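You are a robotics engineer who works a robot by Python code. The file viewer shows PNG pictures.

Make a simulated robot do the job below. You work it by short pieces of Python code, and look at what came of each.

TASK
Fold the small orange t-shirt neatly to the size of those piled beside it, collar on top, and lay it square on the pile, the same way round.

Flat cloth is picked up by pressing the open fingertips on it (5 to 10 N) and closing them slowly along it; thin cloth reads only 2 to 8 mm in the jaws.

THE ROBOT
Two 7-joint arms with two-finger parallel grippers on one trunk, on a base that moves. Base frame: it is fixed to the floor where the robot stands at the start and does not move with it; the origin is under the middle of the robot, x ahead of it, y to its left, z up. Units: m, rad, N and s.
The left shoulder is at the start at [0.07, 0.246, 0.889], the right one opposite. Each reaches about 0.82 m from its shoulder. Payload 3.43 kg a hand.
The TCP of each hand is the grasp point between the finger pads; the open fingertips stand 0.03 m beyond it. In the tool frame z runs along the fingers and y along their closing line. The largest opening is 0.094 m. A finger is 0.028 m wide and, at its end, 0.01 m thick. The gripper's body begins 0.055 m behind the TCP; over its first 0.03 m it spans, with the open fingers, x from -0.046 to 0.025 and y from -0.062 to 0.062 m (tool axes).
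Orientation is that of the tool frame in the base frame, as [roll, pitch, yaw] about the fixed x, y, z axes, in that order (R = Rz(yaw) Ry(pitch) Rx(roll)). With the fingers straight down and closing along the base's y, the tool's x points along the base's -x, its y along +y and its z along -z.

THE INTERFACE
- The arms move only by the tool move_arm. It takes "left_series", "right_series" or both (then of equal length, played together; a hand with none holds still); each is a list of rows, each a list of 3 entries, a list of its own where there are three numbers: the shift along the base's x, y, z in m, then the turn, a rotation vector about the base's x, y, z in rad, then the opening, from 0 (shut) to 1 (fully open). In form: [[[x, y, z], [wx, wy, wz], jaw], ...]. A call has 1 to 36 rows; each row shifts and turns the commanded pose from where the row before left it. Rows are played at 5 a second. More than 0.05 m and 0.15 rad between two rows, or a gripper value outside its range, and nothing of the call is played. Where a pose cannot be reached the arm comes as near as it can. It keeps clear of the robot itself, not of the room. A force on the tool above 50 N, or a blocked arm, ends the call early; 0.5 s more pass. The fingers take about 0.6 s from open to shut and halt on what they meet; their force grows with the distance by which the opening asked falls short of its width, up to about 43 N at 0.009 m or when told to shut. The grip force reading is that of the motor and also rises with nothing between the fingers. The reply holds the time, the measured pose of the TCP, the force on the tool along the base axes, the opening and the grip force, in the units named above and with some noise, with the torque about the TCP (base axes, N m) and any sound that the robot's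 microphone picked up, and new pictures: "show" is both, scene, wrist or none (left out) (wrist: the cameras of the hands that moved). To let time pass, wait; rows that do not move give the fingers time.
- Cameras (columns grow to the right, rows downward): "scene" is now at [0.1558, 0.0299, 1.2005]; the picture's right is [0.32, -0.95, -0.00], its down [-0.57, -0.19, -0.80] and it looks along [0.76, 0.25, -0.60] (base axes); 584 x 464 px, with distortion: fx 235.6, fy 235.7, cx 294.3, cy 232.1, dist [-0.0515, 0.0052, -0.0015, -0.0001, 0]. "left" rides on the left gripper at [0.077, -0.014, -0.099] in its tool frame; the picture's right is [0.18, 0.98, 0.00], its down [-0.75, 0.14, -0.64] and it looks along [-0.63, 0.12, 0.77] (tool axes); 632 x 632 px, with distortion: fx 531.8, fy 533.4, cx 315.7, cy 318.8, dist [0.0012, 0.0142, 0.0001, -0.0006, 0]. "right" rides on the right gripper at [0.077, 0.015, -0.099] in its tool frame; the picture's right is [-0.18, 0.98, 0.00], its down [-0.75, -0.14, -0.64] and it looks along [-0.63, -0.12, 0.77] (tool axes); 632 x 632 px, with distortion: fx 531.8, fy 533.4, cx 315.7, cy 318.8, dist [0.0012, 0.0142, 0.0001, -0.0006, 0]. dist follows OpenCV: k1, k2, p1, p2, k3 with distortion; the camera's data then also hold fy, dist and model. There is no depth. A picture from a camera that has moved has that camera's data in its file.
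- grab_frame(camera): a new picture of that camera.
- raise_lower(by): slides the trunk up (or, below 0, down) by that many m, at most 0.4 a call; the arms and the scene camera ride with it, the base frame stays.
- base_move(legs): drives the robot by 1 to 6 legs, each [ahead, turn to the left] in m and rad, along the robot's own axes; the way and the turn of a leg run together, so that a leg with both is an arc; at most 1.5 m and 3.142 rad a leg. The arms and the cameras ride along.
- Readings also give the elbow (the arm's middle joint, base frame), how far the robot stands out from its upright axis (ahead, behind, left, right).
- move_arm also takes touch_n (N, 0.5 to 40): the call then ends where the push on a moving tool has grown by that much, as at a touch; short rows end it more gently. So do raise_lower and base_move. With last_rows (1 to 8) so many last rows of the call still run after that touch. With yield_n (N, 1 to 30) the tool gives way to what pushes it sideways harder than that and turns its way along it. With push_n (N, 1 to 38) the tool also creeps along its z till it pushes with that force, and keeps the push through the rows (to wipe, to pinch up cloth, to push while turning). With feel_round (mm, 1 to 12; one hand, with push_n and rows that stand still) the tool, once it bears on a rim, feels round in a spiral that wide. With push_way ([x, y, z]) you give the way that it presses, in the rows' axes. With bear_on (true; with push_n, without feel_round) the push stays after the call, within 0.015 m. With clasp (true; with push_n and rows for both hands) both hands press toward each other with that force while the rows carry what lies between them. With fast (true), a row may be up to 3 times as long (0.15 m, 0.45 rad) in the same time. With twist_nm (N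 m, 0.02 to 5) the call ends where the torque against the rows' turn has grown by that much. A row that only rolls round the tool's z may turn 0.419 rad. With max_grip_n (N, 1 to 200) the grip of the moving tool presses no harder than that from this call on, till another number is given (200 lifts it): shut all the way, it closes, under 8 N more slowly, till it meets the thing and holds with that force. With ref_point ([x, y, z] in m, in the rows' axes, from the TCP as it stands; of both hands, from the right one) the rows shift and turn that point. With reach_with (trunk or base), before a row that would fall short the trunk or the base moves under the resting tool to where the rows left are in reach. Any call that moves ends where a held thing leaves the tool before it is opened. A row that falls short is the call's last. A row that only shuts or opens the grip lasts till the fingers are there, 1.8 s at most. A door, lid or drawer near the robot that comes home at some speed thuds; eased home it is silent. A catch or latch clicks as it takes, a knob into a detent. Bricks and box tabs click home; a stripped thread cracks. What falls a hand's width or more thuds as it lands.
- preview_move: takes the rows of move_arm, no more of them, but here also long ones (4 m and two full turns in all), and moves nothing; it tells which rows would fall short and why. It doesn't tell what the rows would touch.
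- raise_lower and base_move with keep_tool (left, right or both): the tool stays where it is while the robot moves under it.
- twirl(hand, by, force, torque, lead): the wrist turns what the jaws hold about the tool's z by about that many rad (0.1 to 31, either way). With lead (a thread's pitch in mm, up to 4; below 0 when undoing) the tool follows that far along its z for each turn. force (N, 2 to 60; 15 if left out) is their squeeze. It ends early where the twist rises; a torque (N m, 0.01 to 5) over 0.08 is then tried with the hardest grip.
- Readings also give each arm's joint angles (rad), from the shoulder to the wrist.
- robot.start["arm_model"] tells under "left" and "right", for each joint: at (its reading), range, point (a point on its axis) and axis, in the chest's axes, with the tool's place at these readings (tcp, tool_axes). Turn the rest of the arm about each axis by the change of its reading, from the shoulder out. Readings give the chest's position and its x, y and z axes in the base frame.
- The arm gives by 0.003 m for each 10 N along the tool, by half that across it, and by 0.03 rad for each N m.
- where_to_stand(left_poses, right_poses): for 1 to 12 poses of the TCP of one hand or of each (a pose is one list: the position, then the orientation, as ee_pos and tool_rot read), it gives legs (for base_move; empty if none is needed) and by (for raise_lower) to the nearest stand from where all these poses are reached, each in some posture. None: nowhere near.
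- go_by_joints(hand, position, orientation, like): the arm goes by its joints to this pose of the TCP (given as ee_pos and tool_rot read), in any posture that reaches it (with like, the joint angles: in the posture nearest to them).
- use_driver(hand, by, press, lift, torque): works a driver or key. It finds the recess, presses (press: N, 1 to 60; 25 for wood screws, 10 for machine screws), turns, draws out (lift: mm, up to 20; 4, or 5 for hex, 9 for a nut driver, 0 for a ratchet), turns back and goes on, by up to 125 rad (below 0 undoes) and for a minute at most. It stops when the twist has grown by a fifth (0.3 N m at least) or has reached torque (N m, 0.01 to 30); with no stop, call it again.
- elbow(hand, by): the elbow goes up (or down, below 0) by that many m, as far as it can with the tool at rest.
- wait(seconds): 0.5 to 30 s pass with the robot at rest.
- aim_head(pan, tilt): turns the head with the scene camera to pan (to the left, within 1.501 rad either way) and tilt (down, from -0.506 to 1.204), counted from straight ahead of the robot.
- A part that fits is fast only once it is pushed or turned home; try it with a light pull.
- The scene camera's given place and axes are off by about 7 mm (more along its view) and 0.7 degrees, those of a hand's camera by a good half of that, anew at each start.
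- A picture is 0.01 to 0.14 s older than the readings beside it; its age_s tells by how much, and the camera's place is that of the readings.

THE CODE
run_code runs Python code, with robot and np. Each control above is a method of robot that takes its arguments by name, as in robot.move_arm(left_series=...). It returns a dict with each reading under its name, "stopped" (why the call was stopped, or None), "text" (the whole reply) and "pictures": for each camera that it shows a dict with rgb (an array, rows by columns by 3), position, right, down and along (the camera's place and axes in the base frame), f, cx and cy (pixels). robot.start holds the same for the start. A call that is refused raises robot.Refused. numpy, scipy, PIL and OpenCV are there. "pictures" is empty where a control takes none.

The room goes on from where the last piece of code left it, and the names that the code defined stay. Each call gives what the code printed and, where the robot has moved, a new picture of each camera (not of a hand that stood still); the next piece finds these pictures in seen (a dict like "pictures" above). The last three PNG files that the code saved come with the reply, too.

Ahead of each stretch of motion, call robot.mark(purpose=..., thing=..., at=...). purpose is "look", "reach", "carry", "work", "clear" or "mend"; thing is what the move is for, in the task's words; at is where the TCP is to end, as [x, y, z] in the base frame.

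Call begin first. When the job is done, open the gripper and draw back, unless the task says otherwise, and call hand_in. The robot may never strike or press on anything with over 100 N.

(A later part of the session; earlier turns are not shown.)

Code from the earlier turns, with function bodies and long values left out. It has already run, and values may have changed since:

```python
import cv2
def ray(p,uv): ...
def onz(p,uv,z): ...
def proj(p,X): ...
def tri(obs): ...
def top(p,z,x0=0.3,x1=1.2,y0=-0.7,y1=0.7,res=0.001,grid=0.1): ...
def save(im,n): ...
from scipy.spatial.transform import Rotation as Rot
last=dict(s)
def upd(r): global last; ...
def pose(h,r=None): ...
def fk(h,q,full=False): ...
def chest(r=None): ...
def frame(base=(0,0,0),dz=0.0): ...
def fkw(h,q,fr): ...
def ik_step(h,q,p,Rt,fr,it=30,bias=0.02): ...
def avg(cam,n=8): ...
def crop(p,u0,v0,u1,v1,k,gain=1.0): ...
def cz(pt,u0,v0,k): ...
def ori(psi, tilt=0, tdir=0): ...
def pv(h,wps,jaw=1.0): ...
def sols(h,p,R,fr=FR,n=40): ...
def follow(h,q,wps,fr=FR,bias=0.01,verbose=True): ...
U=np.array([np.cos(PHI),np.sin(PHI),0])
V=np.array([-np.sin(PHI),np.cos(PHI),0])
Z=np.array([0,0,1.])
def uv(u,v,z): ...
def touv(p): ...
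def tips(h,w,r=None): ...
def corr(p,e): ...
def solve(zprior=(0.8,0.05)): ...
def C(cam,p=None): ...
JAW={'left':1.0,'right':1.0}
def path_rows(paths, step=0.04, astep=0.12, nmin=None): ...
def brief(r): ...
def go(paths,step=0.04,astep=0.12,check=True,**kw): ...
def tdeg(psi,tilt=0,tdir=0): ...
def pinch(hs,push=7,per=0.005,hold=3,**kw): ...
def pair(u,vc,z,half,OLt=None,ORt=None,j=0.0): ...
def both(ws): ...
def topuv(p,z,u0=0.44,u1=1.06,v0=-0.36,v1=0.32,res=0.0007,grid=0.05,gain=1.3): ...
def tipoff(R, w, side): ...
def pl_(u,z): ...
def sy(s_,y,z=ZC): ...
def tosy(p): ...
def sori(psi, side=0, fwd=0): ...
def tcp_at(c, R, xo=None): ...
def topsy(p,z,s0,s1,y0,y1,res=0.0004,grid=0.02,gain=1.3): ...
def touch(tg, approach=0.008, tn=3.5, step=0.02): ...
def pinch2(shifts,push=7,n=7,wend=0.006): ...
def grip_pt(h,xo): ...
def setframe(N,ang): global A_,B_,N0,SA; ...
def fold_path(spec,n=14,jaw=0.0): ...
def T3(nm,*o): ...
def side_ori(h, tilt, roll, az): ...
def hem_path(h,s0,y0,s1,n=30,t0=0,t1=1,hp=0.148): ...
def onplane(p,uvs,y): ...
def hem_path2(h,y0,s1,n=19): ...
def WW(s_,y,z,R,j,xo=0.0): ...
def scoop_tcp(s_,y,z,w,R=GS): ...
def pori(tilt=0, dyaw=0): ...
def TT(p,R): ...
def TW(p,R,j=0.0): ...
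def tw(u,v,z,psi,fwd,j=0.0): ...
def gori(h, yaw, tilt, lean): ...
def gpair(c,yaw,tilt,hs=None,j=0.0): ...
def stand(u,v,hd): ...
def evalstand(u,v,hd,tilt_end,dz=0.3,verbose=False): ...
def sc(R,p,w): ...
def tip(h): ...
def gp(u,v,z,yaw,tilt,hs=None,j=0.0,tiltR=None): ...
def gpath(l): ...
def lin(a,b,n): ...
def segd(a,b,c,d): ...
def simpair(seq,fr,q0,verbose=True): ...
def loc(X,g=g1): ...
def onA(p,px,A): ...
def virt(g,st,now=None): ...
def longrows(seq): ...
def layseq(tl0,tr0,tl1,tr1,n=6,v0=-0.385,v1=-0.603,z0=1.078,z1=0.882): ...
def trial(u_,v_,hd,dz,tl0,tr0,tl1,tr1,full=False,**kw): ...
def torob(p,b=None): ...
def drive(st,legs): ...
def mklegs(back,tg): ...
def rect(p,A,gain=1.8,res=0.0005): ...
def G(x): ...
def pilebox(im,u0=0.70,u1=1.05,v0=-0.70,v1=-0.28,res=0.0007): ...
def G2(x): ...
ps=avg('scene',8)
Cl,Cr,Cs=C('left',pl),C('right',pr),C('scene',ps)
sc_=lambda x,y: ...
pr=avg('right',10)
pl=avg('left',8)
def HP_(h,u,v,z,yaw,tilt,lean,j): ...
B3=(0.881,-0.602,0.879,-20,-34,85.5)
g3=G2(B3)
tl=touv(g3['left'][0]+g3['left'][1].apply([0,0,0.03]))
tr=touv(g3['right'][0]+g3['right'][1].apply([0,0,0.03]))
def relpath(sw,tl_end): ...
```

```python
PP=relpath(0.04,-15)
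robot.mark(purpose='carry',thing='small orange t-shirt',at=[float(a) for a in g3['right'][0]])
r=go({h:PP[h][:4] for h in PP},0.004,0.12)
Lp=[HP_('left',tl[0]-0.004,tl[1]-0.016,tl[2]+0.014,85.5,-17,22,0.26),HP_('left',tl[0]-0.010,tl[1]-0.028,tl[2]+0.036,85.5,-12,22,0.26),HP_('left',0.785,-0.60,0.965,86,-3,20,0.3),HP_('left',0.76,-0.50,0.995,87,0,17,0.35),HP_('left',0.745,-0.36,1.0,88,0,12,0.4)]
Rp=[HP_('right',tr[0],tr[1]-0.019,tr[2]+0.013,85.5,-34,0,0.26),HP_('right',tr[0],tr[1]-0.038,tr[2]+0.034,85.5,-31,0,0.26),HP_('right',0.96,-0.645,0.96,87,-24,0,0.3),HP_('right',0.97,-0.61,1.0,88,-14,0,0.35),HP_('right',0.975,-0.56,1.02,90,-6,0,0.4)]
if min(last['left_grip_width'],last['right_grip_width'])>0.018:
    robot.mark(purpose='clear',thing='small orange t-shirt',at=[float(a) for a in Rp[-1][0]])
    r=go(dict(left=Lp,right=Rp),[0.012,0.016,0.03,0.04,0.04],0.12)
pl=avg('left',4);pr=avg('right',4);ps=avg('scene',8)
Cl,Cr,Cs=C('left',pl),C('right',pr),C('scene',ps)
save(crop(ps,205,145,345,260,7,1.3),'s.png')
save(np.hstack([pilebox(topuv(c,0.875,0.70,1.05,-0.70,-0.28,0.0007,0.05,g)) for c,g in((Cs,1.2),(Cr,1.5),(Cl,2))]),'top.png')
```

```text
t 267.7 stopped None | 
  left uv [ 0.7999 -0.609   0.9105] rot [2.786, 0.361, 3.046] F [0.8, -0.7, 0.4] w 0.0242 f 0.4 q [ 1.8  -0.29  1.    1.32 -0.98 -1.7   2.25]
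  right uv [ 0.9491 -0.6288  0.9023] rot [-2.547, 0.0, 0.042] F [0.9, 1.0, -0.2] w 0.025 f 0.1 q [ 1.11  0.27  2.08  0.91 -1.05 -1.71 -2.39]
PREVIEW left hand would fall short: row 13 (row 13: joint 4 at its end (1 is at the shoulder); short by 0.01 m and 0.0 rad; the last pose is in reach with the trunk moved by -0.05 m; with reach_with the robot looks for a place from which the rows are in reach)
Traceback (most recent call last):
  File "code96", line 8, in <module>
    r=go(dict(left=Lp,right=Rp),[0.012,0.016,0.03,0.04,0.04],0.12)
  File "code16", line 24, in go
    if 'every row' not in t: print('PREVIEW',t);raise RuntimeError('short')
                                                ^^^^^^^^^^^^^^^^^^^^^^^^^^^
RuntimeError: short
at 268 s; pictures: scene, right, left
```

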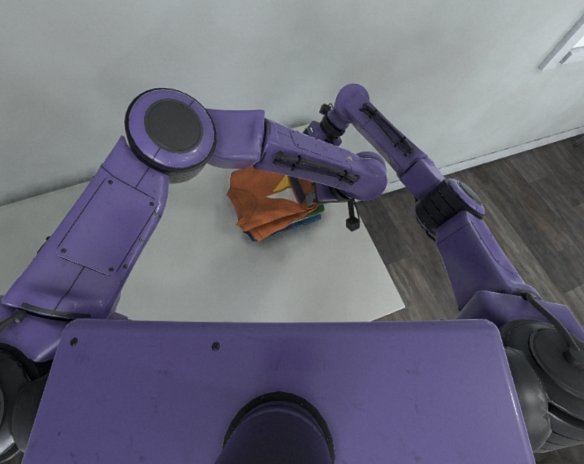

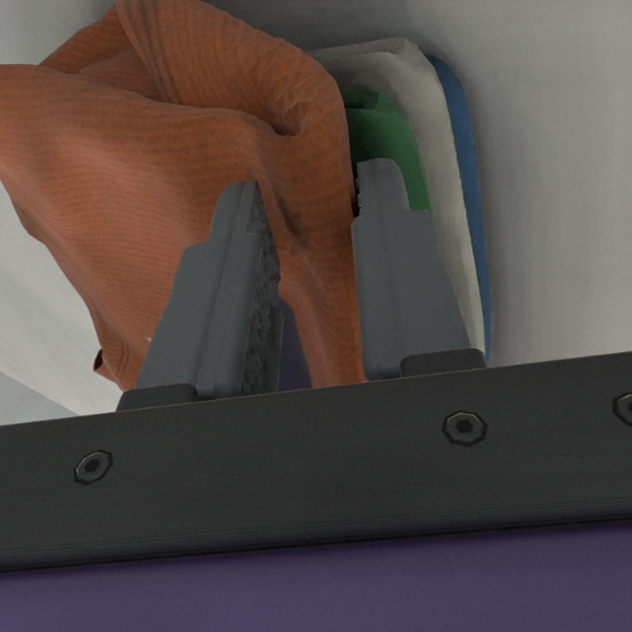

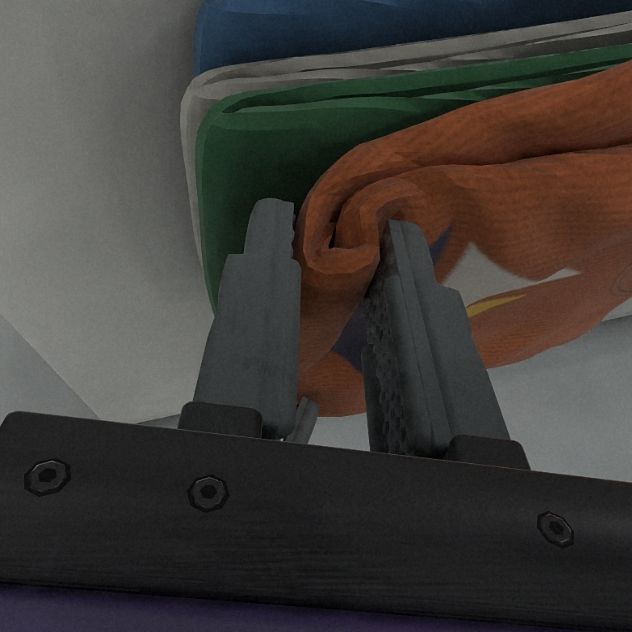

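```python
Lp=[HP_('left',tl[0]-0.004,tl[1]-0.014,tl[2]+0.014,85.5,-17,22,0.36),HP_('left',tl[0]-0.010,tl[1]-0.028,tl[2]+0.036,85.5,-12,22,0.4),HP_('left',0.785,-0.60,0.965,86,-3,20,0.4),HP_('left',0.77,-0.50,0.985,87,0,15,0.4),HP_('left',0.765,-0.37,0.985,88,0,8,0.4)]
Rp=[HP_('right',tr[0],tr[1]-0.017,tr[2]+0.014,85.5,-34,0,0.36),HP_('right',tr[0],tr[1]-0.038,tr[2]+0.034,85.5,-31,0,0.4),HP_('right',0.96,-0.645,0.96,87,-24,0,0.4),HP_('right',0.97,-0.61,1.0,88,-14,0,0.4),HP_('right',0.975,-0.56,1.02,90,-6,0,0.4)]
robot.mark(purpose='clear',thing='small orange t-shirt',at=[float(a) for a in Rp[-1][0]])
r=go(dict(left=Lp,right=Rp),[0.012,0.016,0.03,0.04,0.04],0.12)
def look3(z=0.875,n=4):
    global pl,pr,ps,Cl,Cr,Cs
    pl=avg('left',n);pr=avg('right',n);ps=avg('scene',8)
    Cl,Cr,Cs=C('left',pl),C('right',pr),C('scene',ps)
    save(crop(ps,205,145,345,260,7,1.3),'s.png')
    save(np.hstack([pilebox(topuv(c,z,0.70,1.05,-0.70,-0.28,0.0007,0.05,g)) for c,g in((Cs,1.2),(Cr,1.5),(Cl,2))]),'top.png')
look3()
```

```text
t 270.9 stopped None | 
  left uv [ 0.7608 -0.3703  1.0142] rot [-3.14, 0.136, -3.061] F [0.4, -0.4, 0.9] w 0.0362 f 0.0 q [ 2.16  0.85  1.09  2.43 -1.02 -1.55  2.23]
  right uv [ 0.9747 -0.5638  1.0497] rot [-3.039, 0.002, 0.115] F [0.8, -0.1, -0.5] w 0.0379 f 0.0 q [ 1.54 -0.05  1.87  0.74 -1.   -2.11 -1.97]
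at 271 s; pictures: scene, right, left, s.png, top.png
```

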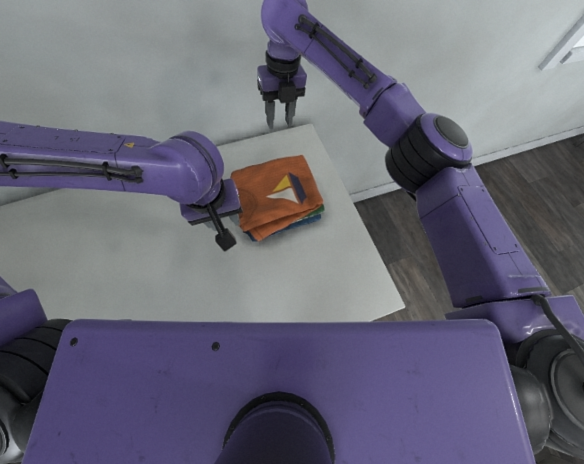

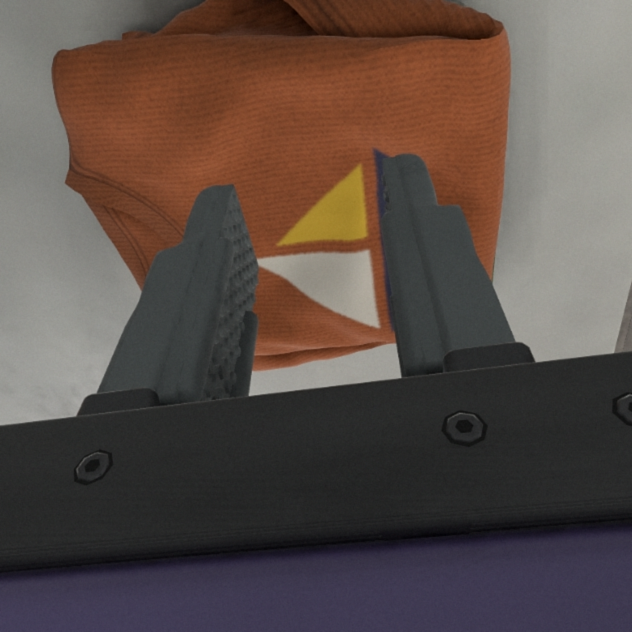

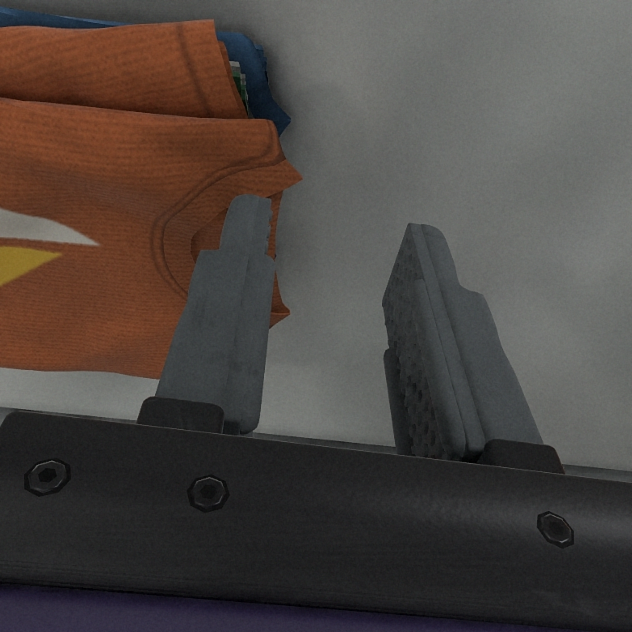

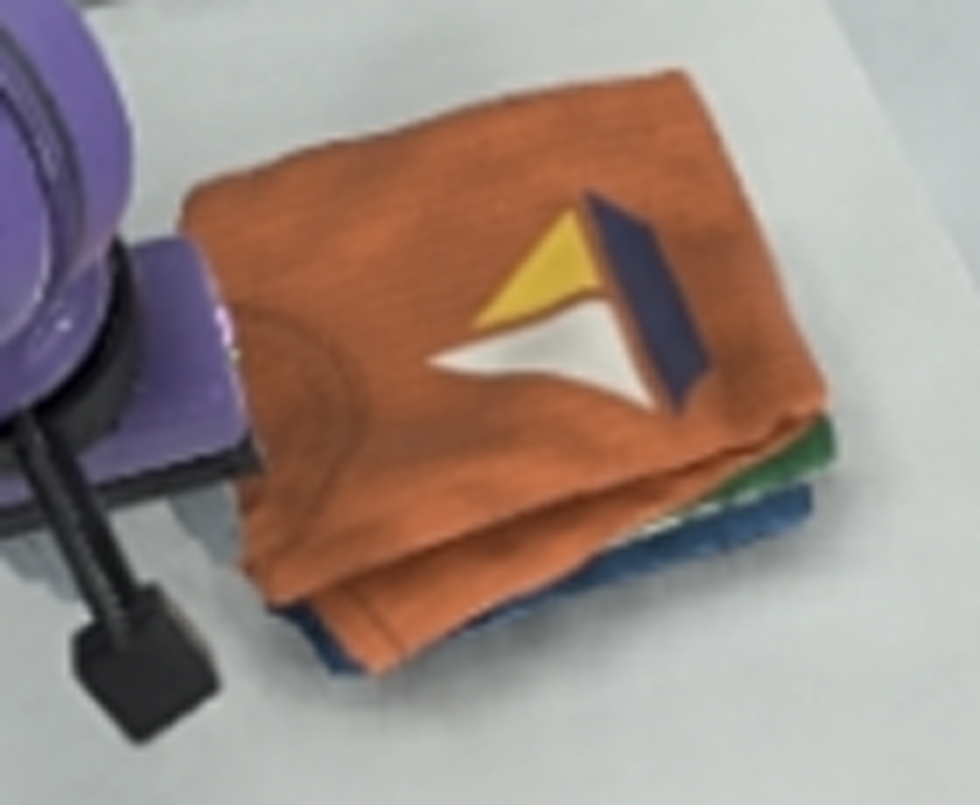

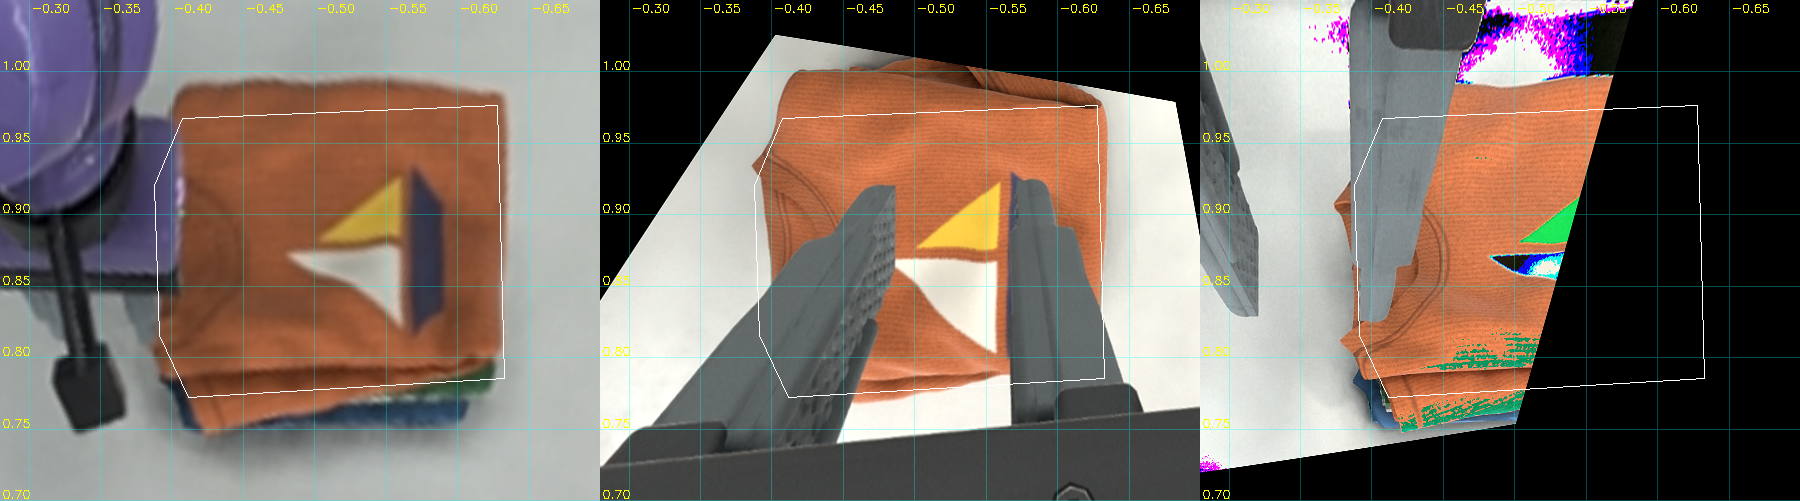

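```python
T=lambda nm,obs:print(nm,*[(touv(X).round(3),e) for X,e in[tri([(c,np.array(p,float)) for c,p in obs])]])
T('sailtip',[(Cs,sc_(428,360)),(Cl,(100,245)),(Cr,(255,260))])
T('yel',[(Cs,sc_(472,327)),(Cl,(62,254)),(Cr,(276,245))])
T('yel2',[(Cs,sc_(574,206)),(Cr,(361,164))])
T('neckF',[(Cl,(291,313)),(Cr,(65,182))])
T('neckN',[(Cl,(303,178)),(Cs,sc_(238,562))])
T('hemN',[(Cl,(214,20)),(Cs,sc_(380,672))])
T('shN',[(Cl,(272,121)),(Cs,sc_(275,603))])
T('shF',[(Cr,(56,53)),(Cs,sc_(186,197))])
T('foldF',[(Cr,(503,30)),(Cs,sc_(686,72))])
T('blueN',[(Cl,(250,38)),(Cs,sc_(335,672))])
save(crop(pl,100,0,340,220,4,2.2),'l.png');save(crop(pr,30,0,540,120,3,1.8),'r.png')
```

```text
sailtip (array([ 0.869, -0.483,  0.876]), [array([0.4, 0.1]), array([-3.4, -1.4]), array([-4.8, -1.1])])
yel (array([ 0.879, -0.503,  0.878]), [array([-0.2,  0. ]), array([-0.6, -0.1]), array([ 0.5, -0.1])])
yel2 (array([ 0.923, -0.561,  0.878]), [array([-0.3,  0. ]), array([1.6, 0.2])])
neckF (array([ 0.927, -0.372,  0.856]), [array([-0.5, -0.5]), array([-0.8, -0. ])])
neckN (array([ 0.809, -0.382,  0.875]), [array([-9.1, -6.1]), array([-1.9, -0.3])])
hemN (array([ 0.762, -0.426,  0.836]), [array([ 0.1, -0.2]), array([ 0., -0.])])
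shN (array([ 0.792, -0.395,  0.861]), [array([-0.1, -0.5]), array([-0. , -0.1])])
shF (array([ 0.998, -0.406,  0.857]), [array([-1.7, -0.4]), array([0.3, 0.1])])
foldF (array([ 0.977, -0.631,  0.878]), [array([2. , 0.1]), array([-0.3,  0.1])])
blueN (array([ 0.765, -0.409,  0.84 ]), [array([-0.1,  0.2]), array([-0.,  0.])])
at 271 s; pictures: l.png, r.png
```

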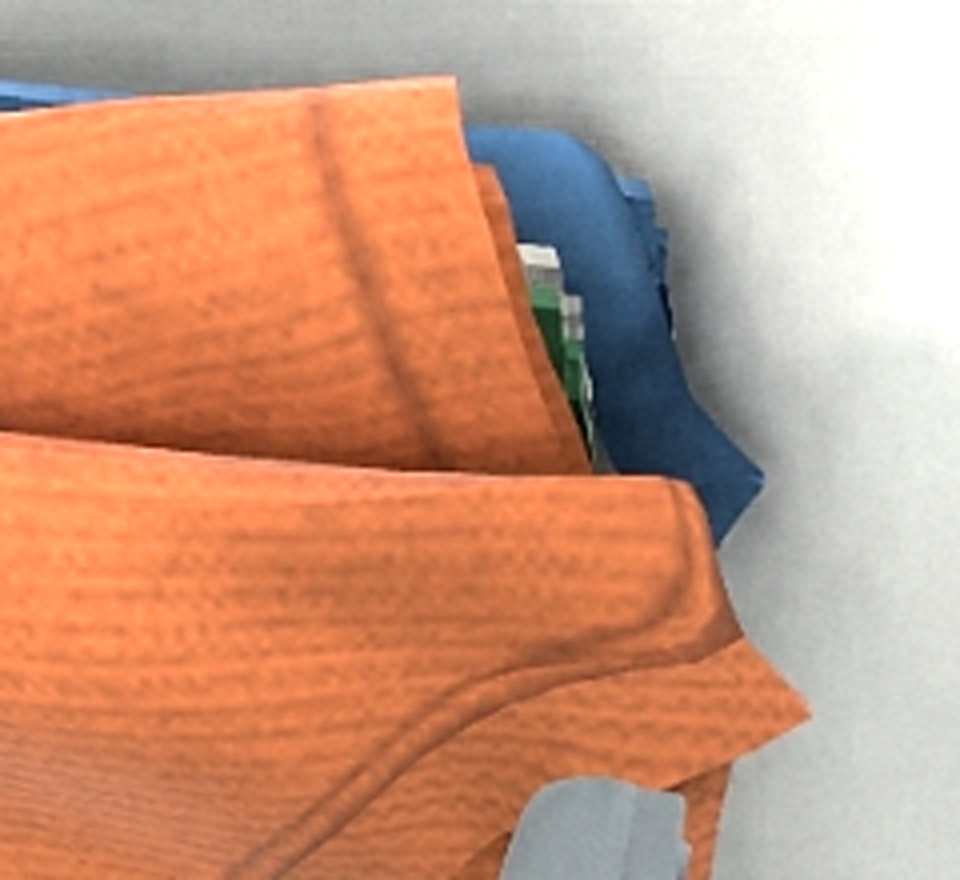

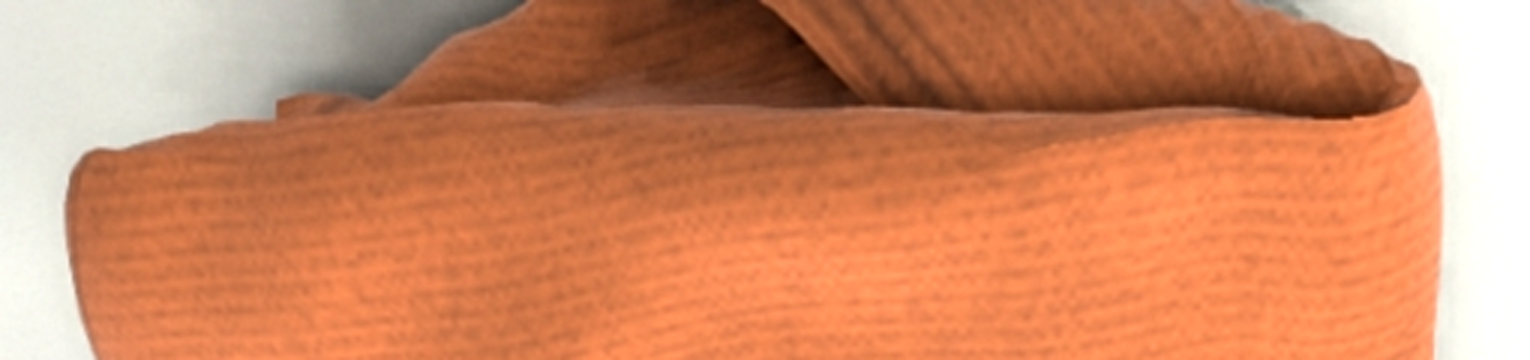

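```python
def sq(uL,uR,z,vL=-0.458,vR=-0.492,jL=0.55,jR=0.95,lL=0,lR=0,zR=None):
    return dict(left=HP_('left',uL,vL,z,92,0,lL,jL),right=HP_('right',uR,vR,zR or z,92,0,lR,jR))
seq=[sq(0.742,1.035,0.92),sq(0.735,1.045,0.84),sq(0.757,0.99,0.842)]
print(robot.preview_move(**path_rows(gpath(seq),0.04,0.12))['text'][:400])
for dzz in(-0.05,-0.1):
    print(dzz,robot.preview_move(**path_rows(gpath([{h:(p-dzz*Z,R,j) for h,(p,R,j) in g.items()} for g in seq]),0.04,0.12))['text'][:400])
```

```text
right hand would fall short: row 2, 3, 4, 5, 6, 7 (row 2: joint 2 at its end (1 is at the shoulder); short by 0.019 m and 0.017 rad; no clear posture reaches the last pose from here; it does with the base 0.1 m ahead and 0.0 to the left; it does with the tool turned by [0.419, -0.314, 0.0] rad about the base axes; with reach_with the robot looks for a place from which the rows are in reach)
-0.05 right hand would fall short: row 2, 3, 5 (row 2: joint 2 at its end (1 is at the shoulder); short by 0.034 m and 0.035 rad; no clear posture reaches the last pose from here; it does with the base 0.1 m ahead and 0.0 to the left; it does with the tool turned by [0.419, -0.314, 0.0] rad about the base axes; with reach_with the robot looks for a place from which the rows are in reach)
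-0.1 right hand would fall short: row 2, 3, 5, 6 (row 2: the arm is stretched; short by 0.032 m and 0.035 rad; no clear posture reaches the last pose from here; it does with the base 0.1 m ahead and 0.0 to the left; it does with the tool turned by [0.419, -0.314, 0.0] rad about the base axes; with reach_with the robot looks for a place from which the rows are in reach)
at 271 s; pictures: scene
```

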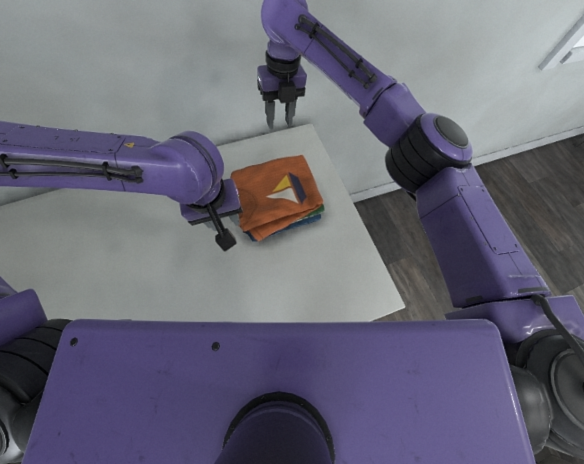

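```python
for lR in(-10,-15,-20,-25):
  for vR in(-0.492,):
    seq=[sq(0.742,1.04,0.92,lR=lR,vR=vR),sq(0.735,1.05,0.84,lR=lR,vR=vR),sq(0.757,0.995,0.842,lR=lR,vR=vR)]
    print(lR,vR,robot.preview_move(**path_rows(gpath(seq),0.04,0.12))['text'][:250])
```

```text
-10 -0.492 right hand would fall short: row 3, 4, 5, 6, 7 (row 3: joint 2 at its end (1 is at the shoulder); short by 0.012 m and 0.017 rad; another posture of the arm reaches the last pose; with reach_with the robot looks for a place from which the rows are in
-15 -0.492 right hand would fall short: row 4, 5, 6, 7 (row 4: the arm would meet the robot's body; short by 0.005 m and 0.0 rad; another posture of the arm reaches the last pose; with reach_with the robot looks for a place from which the rows are in reach)
-20 -0.492 right hand would fall short: row 7 (row 7: the arm would meet the robot's body; short by 0.021 m and 0.0 rad; another posture of the arm reaches the last pose; with reach_with the robot looks for a place from which the rows are in reach)
-25 -0.492 every row is in reach
at 271 s; pictures: scene
```

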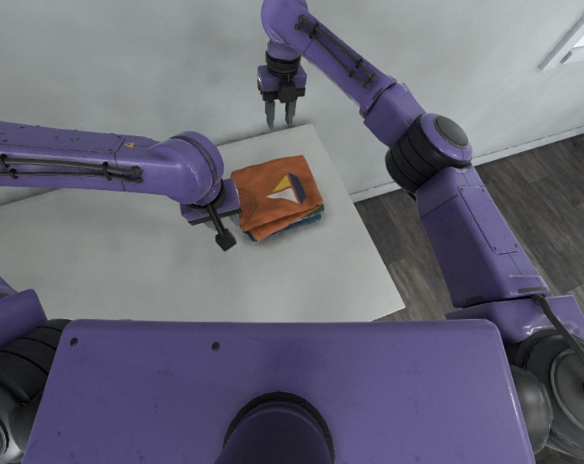

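```python
now=last['robot x, y, heading']
for dh in(8,14,20):
  st=(now[0],now[1],now[2]+np.radians(dh))
  for lR in(0,-8,8):
    seq=[sq(0.742,1.04,0.93,lR=lR),sq(0.735,1.05,0.84,lR=lR),sq(0.757,0.992,0.842,lR=lR)]
    print(dh,lR,robot.preview_move(**path_rows(gpath([virt(g,st) for g in seq]),0.04,0.12))['text'][:200])
```

```text
8 0 right hand would fall short: row 3, 4, 5, 6, 7, 8, 9 (row 3: the arm is stretched; short by 0.015 m and 0.017 rad; another posture of the arm reaches the last pose; with reach_with the robot looks for
8 -8 right hand would fall short: row 6, 7 (row 6: the arm is stretched; short by 0.009 m and 0.0 rad; another posture of the arm reaches the last pose; with reach_with the robot looks for a place from whi
8 8 right hand would fall short: row 2, 3, 4, 5, 6, 7 (row 2: the arm is stretched; short by 0.016 m and 0.035 rad; no clear posture reaches the last pose from here; it does with the base 0.1 m ahead and 
14 0 right hand would fall short: row 7, 8 (row 7: the arm is stretched; short by 0.02 m and 0.0 rad; another posture of the arm reaches the last pose; with reach_with the robot looks for a place from whic
14 -8 every row is in reach
14 8 right hand would fall short: row 4, 5, 6, 7, 8 (row 4: the arm is stretched; short by 0.025 m and 0.052 rad; another posture of the arm reaches the last pose; with reach_with the robot looks for a pla
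20 0 every row is in reach
20 -8 every row is in reach
20 8 right hand would fall short: row 7, 8, 9 (row 7: the arm is stretched; short by 0.008 m and 0.0 rad; another posture of the arm reaches the last pose; with reach_with the robot looks for a place from
at 271 s; pictures: scene
```

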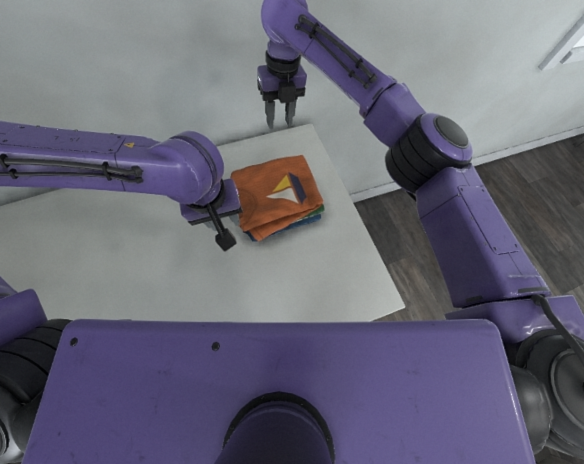

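```python
g_=sq(0.742,1.04,0.925)
robot.mark(purpose='reach',thing='small orange t-shirt',at=[float(a) for a in g_['right'][0]])
r=upd(robot.base_move(legs=[[0.0,0.35]],keep_tool='both'));brief(r);now=last['robot x, y, heading'];print(touv(np.array([now[0],now[1],0])),np.degrees(now[2])-6.7)
print(robot.preview_move(**path_rows(gpath([g_,sq(0.735,1.05,0.84),sq(0.757,0.992,0.842)]),0.04,0.12))['text'][:300])
r=go(gpath([g_]),0.03,0.12)
def look3(z=0.875,n=4,box=None):
    global pl,pr,ps,Cl,Cr,Cs
    pl=avg('left',n);pr=avg('right',n);ps=avg('scene',8)
    Cl,Cr,Cs=C('left',pl),C('right',pr),C('scene',ps)
    c=proj(Cs,uv(0.875,-0.51,0.87))[0].astype(int);global SB;SB=(c[0]-70,c[1]-57)
    save(crop(ps,c[0]-70,c[1]-57,c[0]+70,c[1]+58,7,1.3),'s.png')
    save(np.hstack([pilebox(topuv(c,z,0.70,1.05,-0.70,-0.28,0.0007,0.05,g)) for c,g in((Cs,1.2),(Cr,1.5),(Cl,1.9))]),'top.png')
sc_=lambda x,y:np.array([SB[0]+x/7,SB[1]+y/7])
look3(0.862)
```

```text
t 274.6 stopped None | 
  left uv [ 0.761  -0.3707  1.0138] rot [-3.142, 0.134, -3.06] F [0.7, 0.1, 0.5] w 0.0362 f 0.1 q [ 2.    0.4   1.26  2.1  -1.   -1.5   2.02]
  right uv [ 0.9747 -0.5636  1.0497] rot [-3.032, -0.002, 0.117] F [1.1, 0.9, -0.1] w 0.0379 f 0.1 q [ 1.46  0.66  1.87  1.41 -0.89 -2.12 -1.66]
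[ 0.3861 -0.3907  0.    ] 1.3787049113446068
every row is in reach
t 276.7 stopped None | 
  left uv [ 0.7418 -0.4582  0.9551] rot [-3.136, -0.002, -2.992] F [0.8, 0.2, 0.4] w 0.0522 f 0.0 q [ 1.85  0.07  1.23  1.83 -0.96 -1.42  2.09]
  right uv [ 1.0395 -0.492   0.9555] rot [3.141, 0.0, 0.15] F [0.1, 0.1, 0.0] w 0.0889 f 0.1 q [ 1.4   0.22  1.79  0.85 -1.19 -1.94 -1.92]
at 277 s; pictures: scene, right, left, s.png, top.png
```

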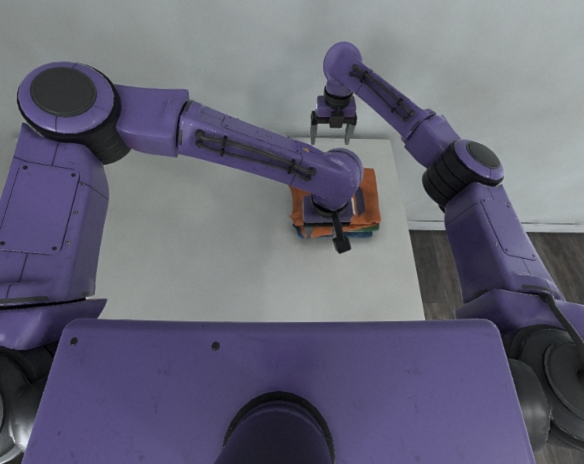

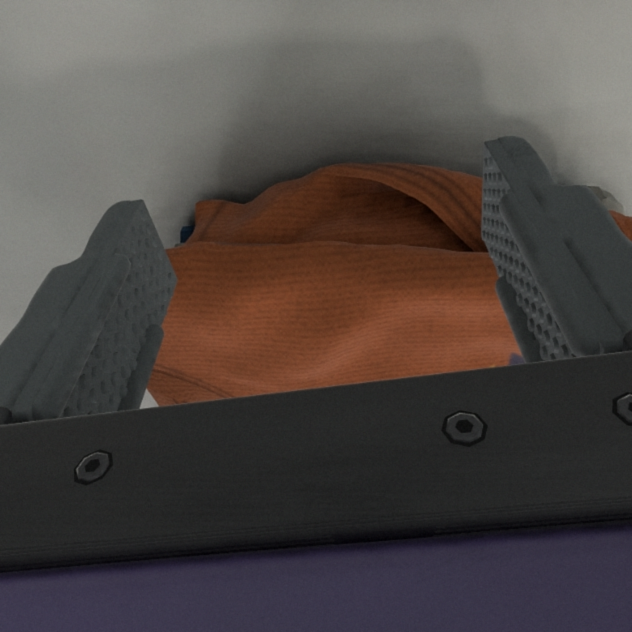

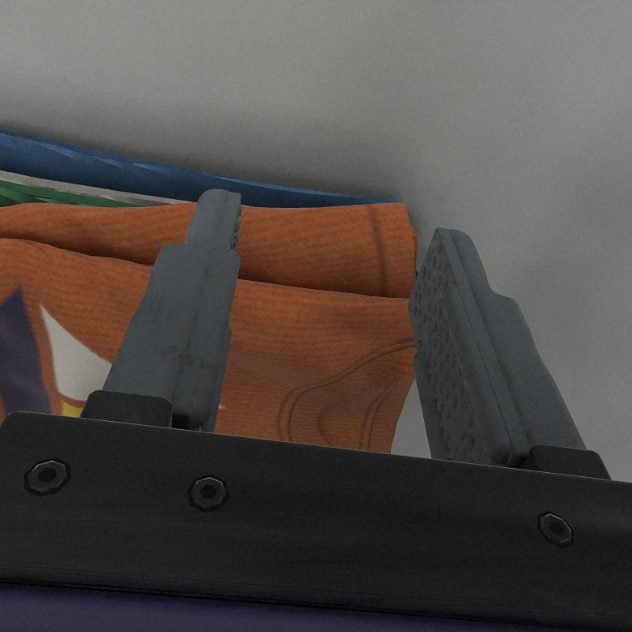

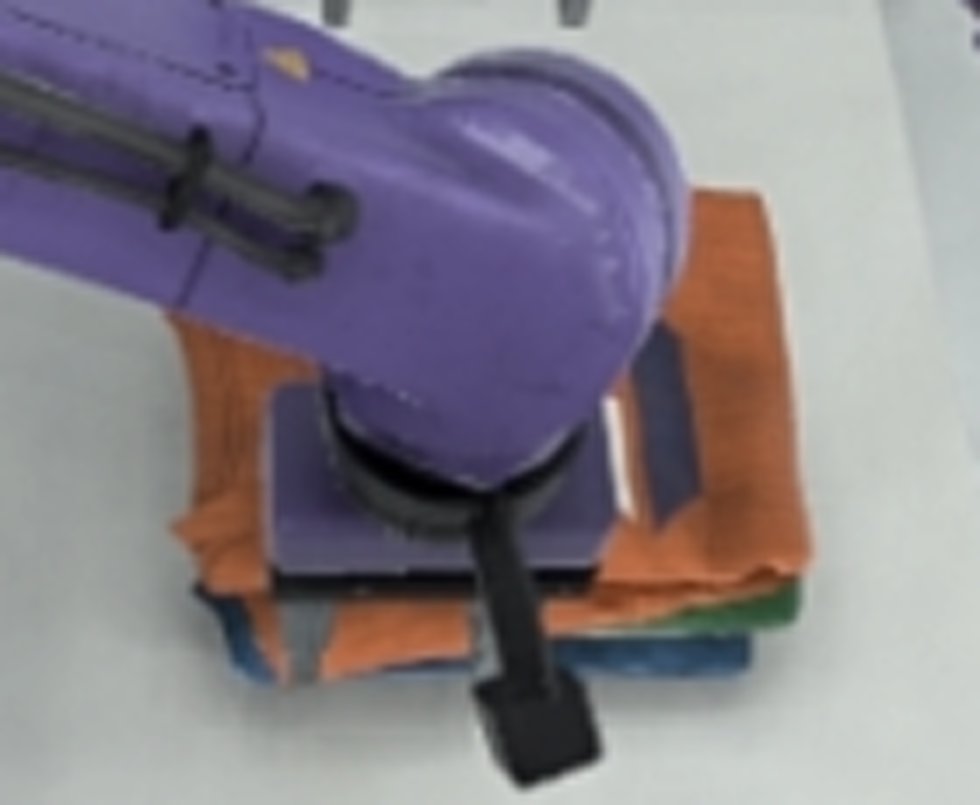

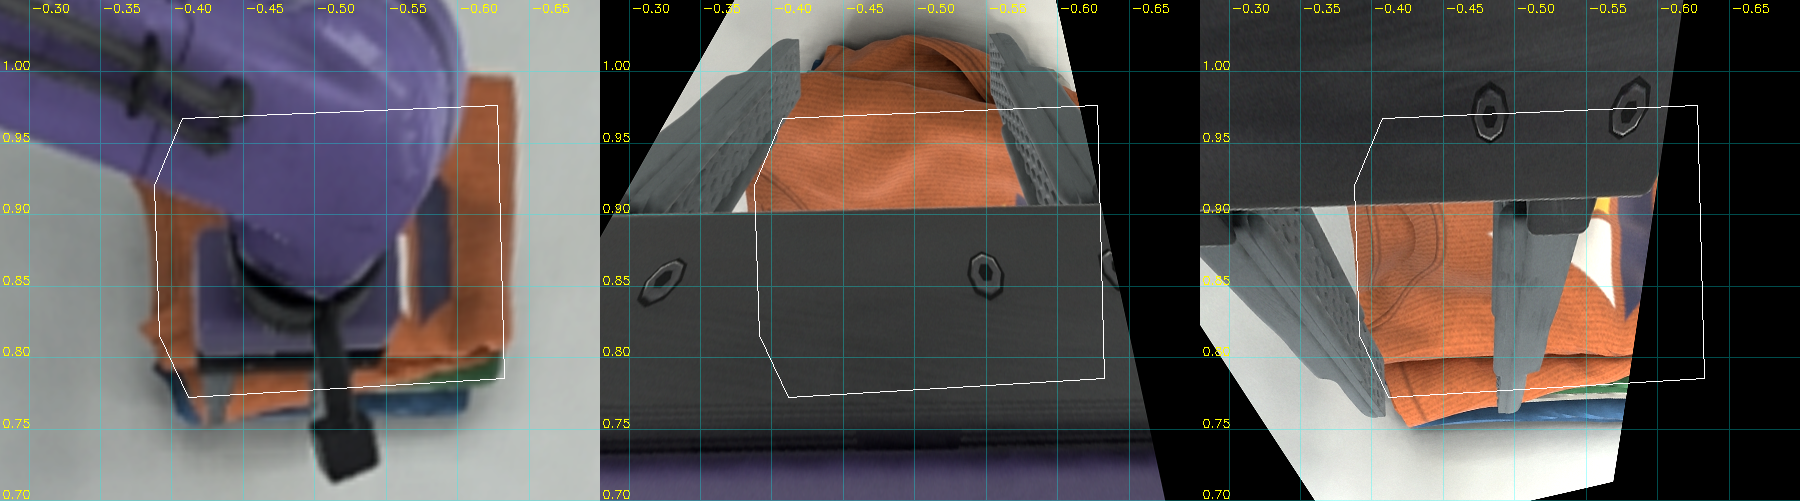

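```python
def camat(c,h,puv,rpy):
    p0,R0=pose(h);R1=Rot.from_euler('xyz',rpy);D=R1*R0.inv();o=dict(c)
    o['position']=uv(*puv)+D.apply(np.array(c['position'])-p0)
    for k in('right','down','along'):o[k]=D.apply(np.array(c[k]))
    return o
Ra=camat(Cr,'right',(0.9747,-0.5638,1.0497),(-3.039,0.002,0.115));Rb=camat(Cr,'right',(0.9527,-0.6215,0.9049),(-2.546,-0.003,0.012))
T('hemF',[(Cr,(197,203)),(Ra,(122.3,33.3))])
T('kink',[(Cr,(325,173)),(Rb,(130,17))])
T('edge',[(Cr,(268,187)),(Ra,(182,11))])
La=camat(Cl,'left',(0.7608,-0.3703,1.0142),(-3.14,0.136,-3.061))
T('hemN',[(Cl,(404,203)),(La,(214,20))])
save(crop(pr,150,120,520,280,4,2.0),'r.png')
```

```text
hemF (array([ 0.993, -0.424,  0.811]), [array([ 0.6, -0.5]), array([-0.5,  0.5])])
kink (array([ 1.007, -0.491,  0.827]), [array([ 0.1, -0.7]), array([-0. ,  0.9])])
edge (array([ 0.997, -0.462,  0.811]), [array([ 2.9, -2.8]), array([-2.4,  2.6])])
hemN (array([ 0.755, -0.423,  0.853]), [array([-0.1,  0.3]), array([ 0.1, -0.3])])
at 277 s; pictures: r.png
```

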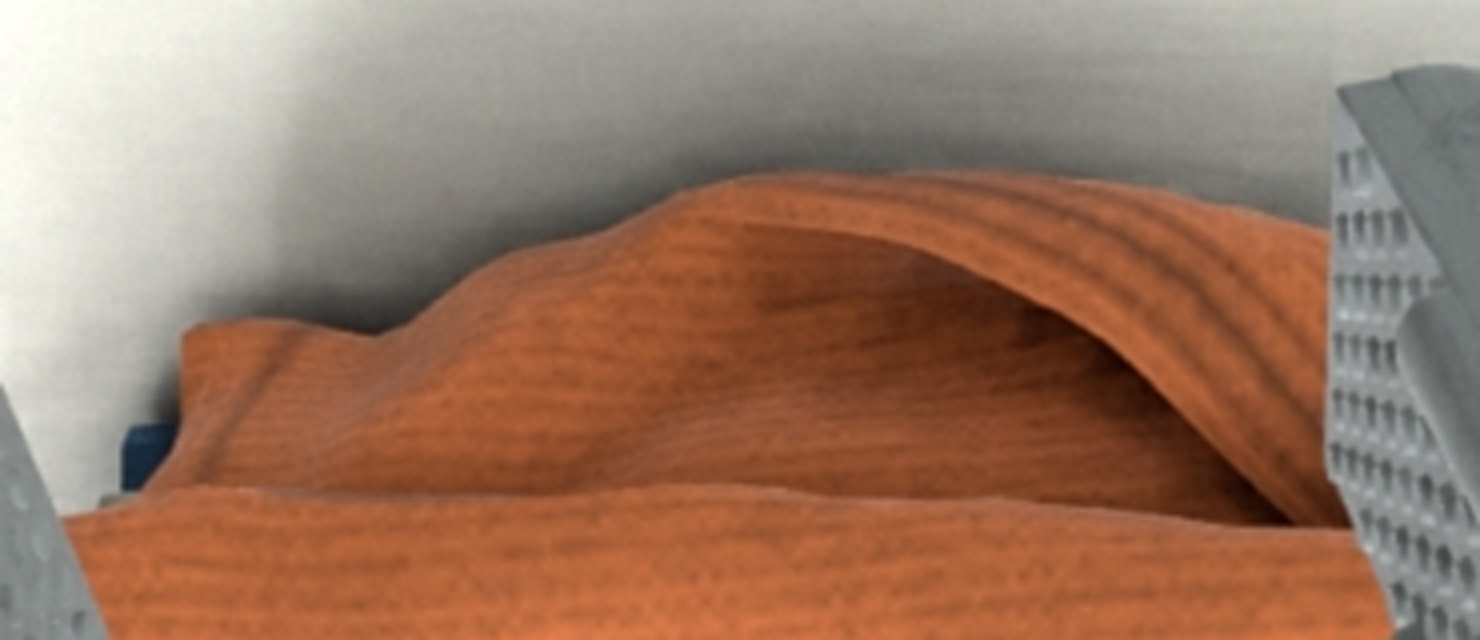

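```python
M3=np.stack([U,V,Z],1)
def fo(az,tilt,camside,roll=0):
    # fingers point at azimuth az (deg, table frame), tilt from the vertical; camera to the left(+1)/right(-1) of that way; roll about the table's v axis
    a,t=np.radians(az),np.radians(tilt);f=np.array([np.cos(a)*np.sin(t),np.sin(a)*np.sin(t),-np.cos(t)]);x=camside*np.array([-np.sin(a),np.cos(a),0])
    return Rot.from_rotvec(np.radians(roll)*V)*Rot.from_matrix(M3@np.stack([x,np.cross(f,x),f],1))
def FP(u,v,z,R,j): return (TT(uv(u,v,z),R),R,j)
RLs=fo(-90,60,+1);print(np.round(M3.T@RLs.as_matrix(),2))
def Lseq(az=-90): return [FP(0.80,-0.40,0.96,fo(-160,15,+1),0.45),FP(0.90,-0.35,0.95,fo(-125,35,+1),0.4),FP(0.985,-0.37,0.875,fo(az,60,+1),0.35),FP(0.98,-0.424,0.868,fo(az,60,+1),0.35),FP(0.96,-0.432,0.925,fo(az,60,+1,-25),0.35),FP(0.935,-0.443,0.95,fo(az,60,+1,-45),0.35)]
def Rseq(az=118,t=50): return [FP(1.03,-0.58,0.87,fo(az,t,-1),0),FP(1.005,-0.55,0.815,fo(az,t,-1),0),FP(0.999,-0.48,0.817,fo(az,t,-1),0),FP(1.015,-0.45,0.855,fo(az,t,-1),0),FP(0.98,-0.45,0.895,fo(az+12,t+5,-1),0),FP(0.915,-0.455,0.877,fo(az+30,t+10,-1),0)]
def one(h,seq,dh,dz):
    st=(now[0],now[1],now[2]+np.radians(dh));cur=pose(h);rows=[]
    for g in seq:
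        p,R,j=virt({h:g},st)[h];p=p-dz*Z;rows.append([[float(a) for a in p-cur[0]],[float(a) for a in (R*cur[1].inv()).as_rotvec()],float(j)]);cur=(p,R)
    t=robot.preview_move(**{h+'_series':rows})['text']
    return 'OK' if 'every row' in t else t[28:130]
print(np.round(M3.T@pose('left')[1].as_matrix(),2))
for dh,dz in[(0,0),(0,-0.1),(8,0),(8,-0.1),(14,0),(14,-0.1)]:
    print(dh,dz,'R',one('right',Rseq(),dh,dz))
```

```text
[[ 1.    0.    0.  ]
 [ 0.   -0.5  -0.87]
 [-0.    0.87 -0.5 ]]
[[-1.   -0.03 -0.  ]
 [-0.03  1.   -0.01]
 [ 0.   -0.01 -1.  ]]
0 0 R  row 1, 2, 3, 4, 5, 6 (row 1: the arm is stretched; short by 0.044 m and 0.349 rad; the last pose is i
0 -0.1 R  row 1, 2, 3, 4, 5, 6 (row 1: the arm is stretched; short by 0.029 m and 0.262 rad; another posture of
8 0 R  row 1, 2 (row 1: the arm is stretched; short by 0.025 m and 0.105 rad; another posture of the arm rea
8 -0.1 R OK
14 0 R OK
14 -0.1 R OK
at 277 s; pictures: scene
```

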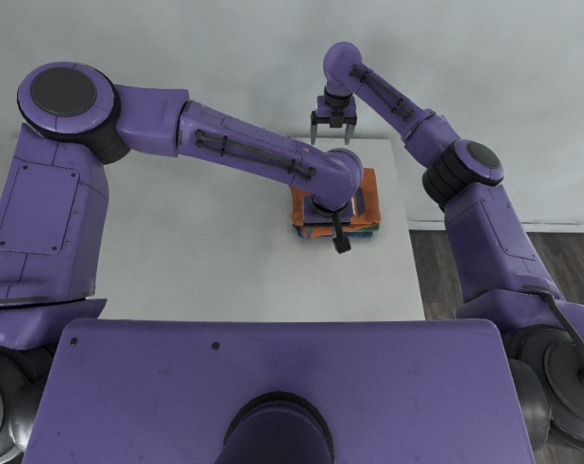

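```python
def Lseq(az=-90): return [FP(0.78,-0.42,0.96,fo(30,10,+1),0.45),FP(0.86,-0.36,0.96,fo(-30,30,+1),0.4),FP(0.985,-0.37,0.875,fo(az,60,+1),0.35),FP(0.98,-0.424,0.868,fo(az,60,+1),0.35),FP(0.96,-0.432,0.925,fo(az,60,+1,-25),0.35),FP(0.935,-0.443,0.95,fo(az,60,+1,-45),0.35)]
print(np.round(M3.T@fo(-90,60,1,-45).as_matrix(),2))
def onev(h,seq,dh,dz):
    # other hand rides along, so only this arm's own limits count
    return one(h,seq,dh,dz)
for dh,dz in[(8,-0.1),(12,0),(14,0),(12,-0.05),(14,-0.1)]:
    print(dh,dz,'L',one('left',Lseq(),dh,dz),'|',one('left',Lseq(-78),dh,dz),'| R',one('right',Rseq(),dh,dz))
```

```text
[[ 0.71 -0.61  0.35]
 [ 0.   -0.5  -0.87]
 [ 0.71  0.61 -0.35]]
8 -0.1 L OK | OK | R OK
12 0 L OK | OK | R  row 1 (row 1: the arm is stretched; short by 0.008 m and 0.035 rad; another posture of the arm reache
14 0 L row 4 (row 4: the arm is stretched; short by 0.042 m and 0.017 rad; another posture of the arm reaches | OK | R OK
12 -0.05 L OK | OK | R OK
14 -0.1 L row 5, 6 (row 5: the arm would meet the other arm; short by 0.023 m and 0.157 rad; another posture of  | OK | R OK
at 277 s; pictures: scene
```

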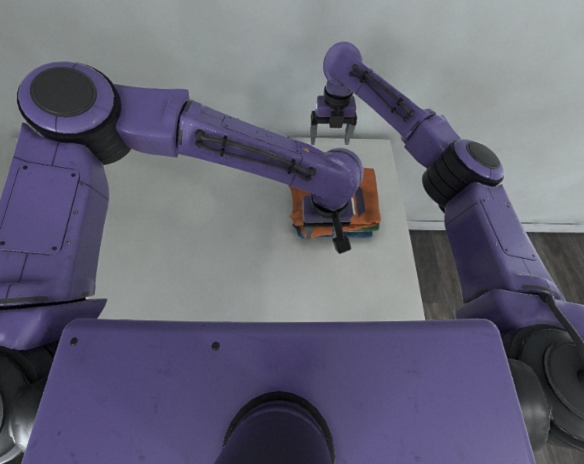

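```python
LA=-82
gL=FP(0.975,-0.362,0.885,fo(LA,60,+1),0.35);gR=FP(1.025,-0.555,0.86,fo(116,48,-1),0.0)
robot.mark(purpose='mend',thing='small orange t-shirt',at=[float(a) for a in gL[0]])
r=upd(robot.base_move(legs=[[0.0,0.228]],keep_tool='right'));brief(r);now=last['robot x, y, heading'];print(touv(np.array([now[0],now[1],0])),np.degrees(now[2])-6.7)
def interp(a,b,n):
    w=(b[1]*a[1].inv()).as_rotvec()
    return [(a[0]+(b[0]-a[0])*i/n,Rot.from_rotvec(w*i/n)*a[1],a[2]+(b[2]-a[2])*i/n) for i in range(1,n+1)]
Lp=[FP(0.80,-0.365,0.95,fo(40,10,+1),0.5),FP(0.865,-0.35,0.945,fo(-15,28,+1),0.42),FP(0.93,-0.345,0.92,fo(-55,46,+1),0.38),gL]
Rp=[(*pose('right'),JAW['right'])];Rp=interp(Rp[0],FP(1.03,-0.55,0.90,fo(110,36,-1),0.15),3)+[gR]
rows=path_rows(dict(left=Lp,right=Rp),0.04,0.145);print(len(rows['left_series']),robot.preview_move(**rows)['text'][:300])
```

```text
t 279.6 stopped None | 
  left uv [ 0.7489 -0.376   0.9547] rot [3.138, -0.003, -2.763] F [0.1, 0.7, 0.1] w 0.0522 f 0.1 q [ 1.84  0.07  1.24  1.82 -0.95 -1.44  2.09]
  right uv [ 1.04   -0.4916  0.9548] rot [-3.142, 0.004, 0.154] F [0.7, 1.8, 0.6] w 0.0889 f 0.0 q [ 1.34  0.7   1.81  1.27 -1.12 -1.96 -1.74]
[ 0.3905 -0.3847  0.    ] 14.155663742761966
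25 every row is in reach
at 280 s; pictures: scene, left
```

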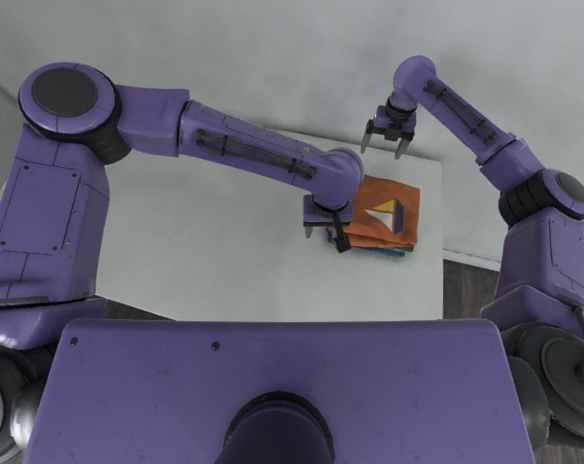

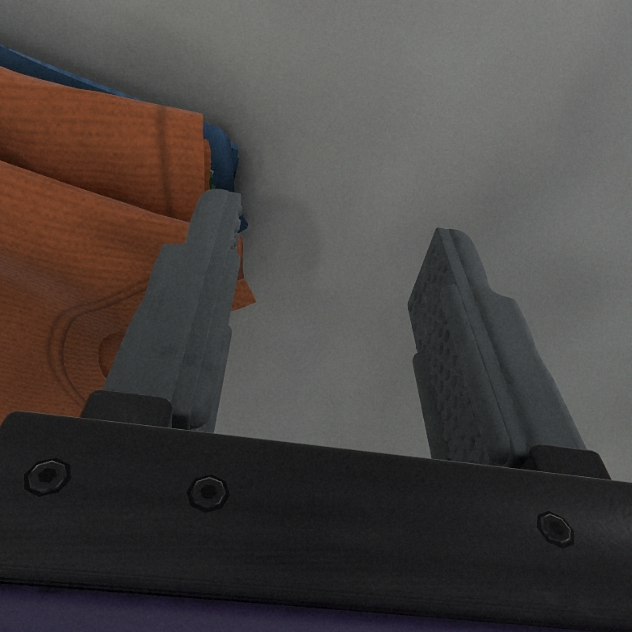

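```python
Rp[-1]=FP(1.03,-0.56,0.86,fo(116,48,-1),0.0)
r=go(dict(left=Lp,right=Rp),0.04,0.145)
pl=avg('left',4);pr=avg('right',4);ps=avg('scene',4);Cl,Cr,Cs=C('left',pl),C('right',pr),C('scene',ps)
def rotim(p,gain=1.8):
    # turn a hand picture so that up is up
    up=np.array([np.dot(Z,p['right']),np.dot(Z,p['down'])]);ang=np.degrees(np.arctan2(up[0],-up[1]))
    im=np.clip(p['rgb']*float(gain),0,255).astype('uint8');M=cv2.getRotationMatrix2D((316,316),ang,1.35);M[:,2]+=140
    return cv2.warpAffine(im,M,(912,912),flags=cv2.INTER_CUBIC)
save(rotim(pl,2.0),'l.png');save(rotim(pr,1.7),'r.png')
```

```text
t 285.2 stopped None | 
  left uv [ 0.9709 -0.337   0.9001] rot [2.094, 0.0, 0.255] F [1.1, 1.0, 1.2] w 0.0342 f 0.0 q [ 1.07  0.16  1.88  0.92 -0.75 -1.15 -2.63]
  right uv [ 1.0391 -0.5797  0.8802] rot [-2.304, -0.003, 0.569] F [0.7, 0.7, -0.2] w 0.0 f 26.9 q [ 1.09  0.64  2.12  0.53 -0.48 -2.1  -2.84]
at 285 s; pictures: scene, right, left, l.png, r.png
```

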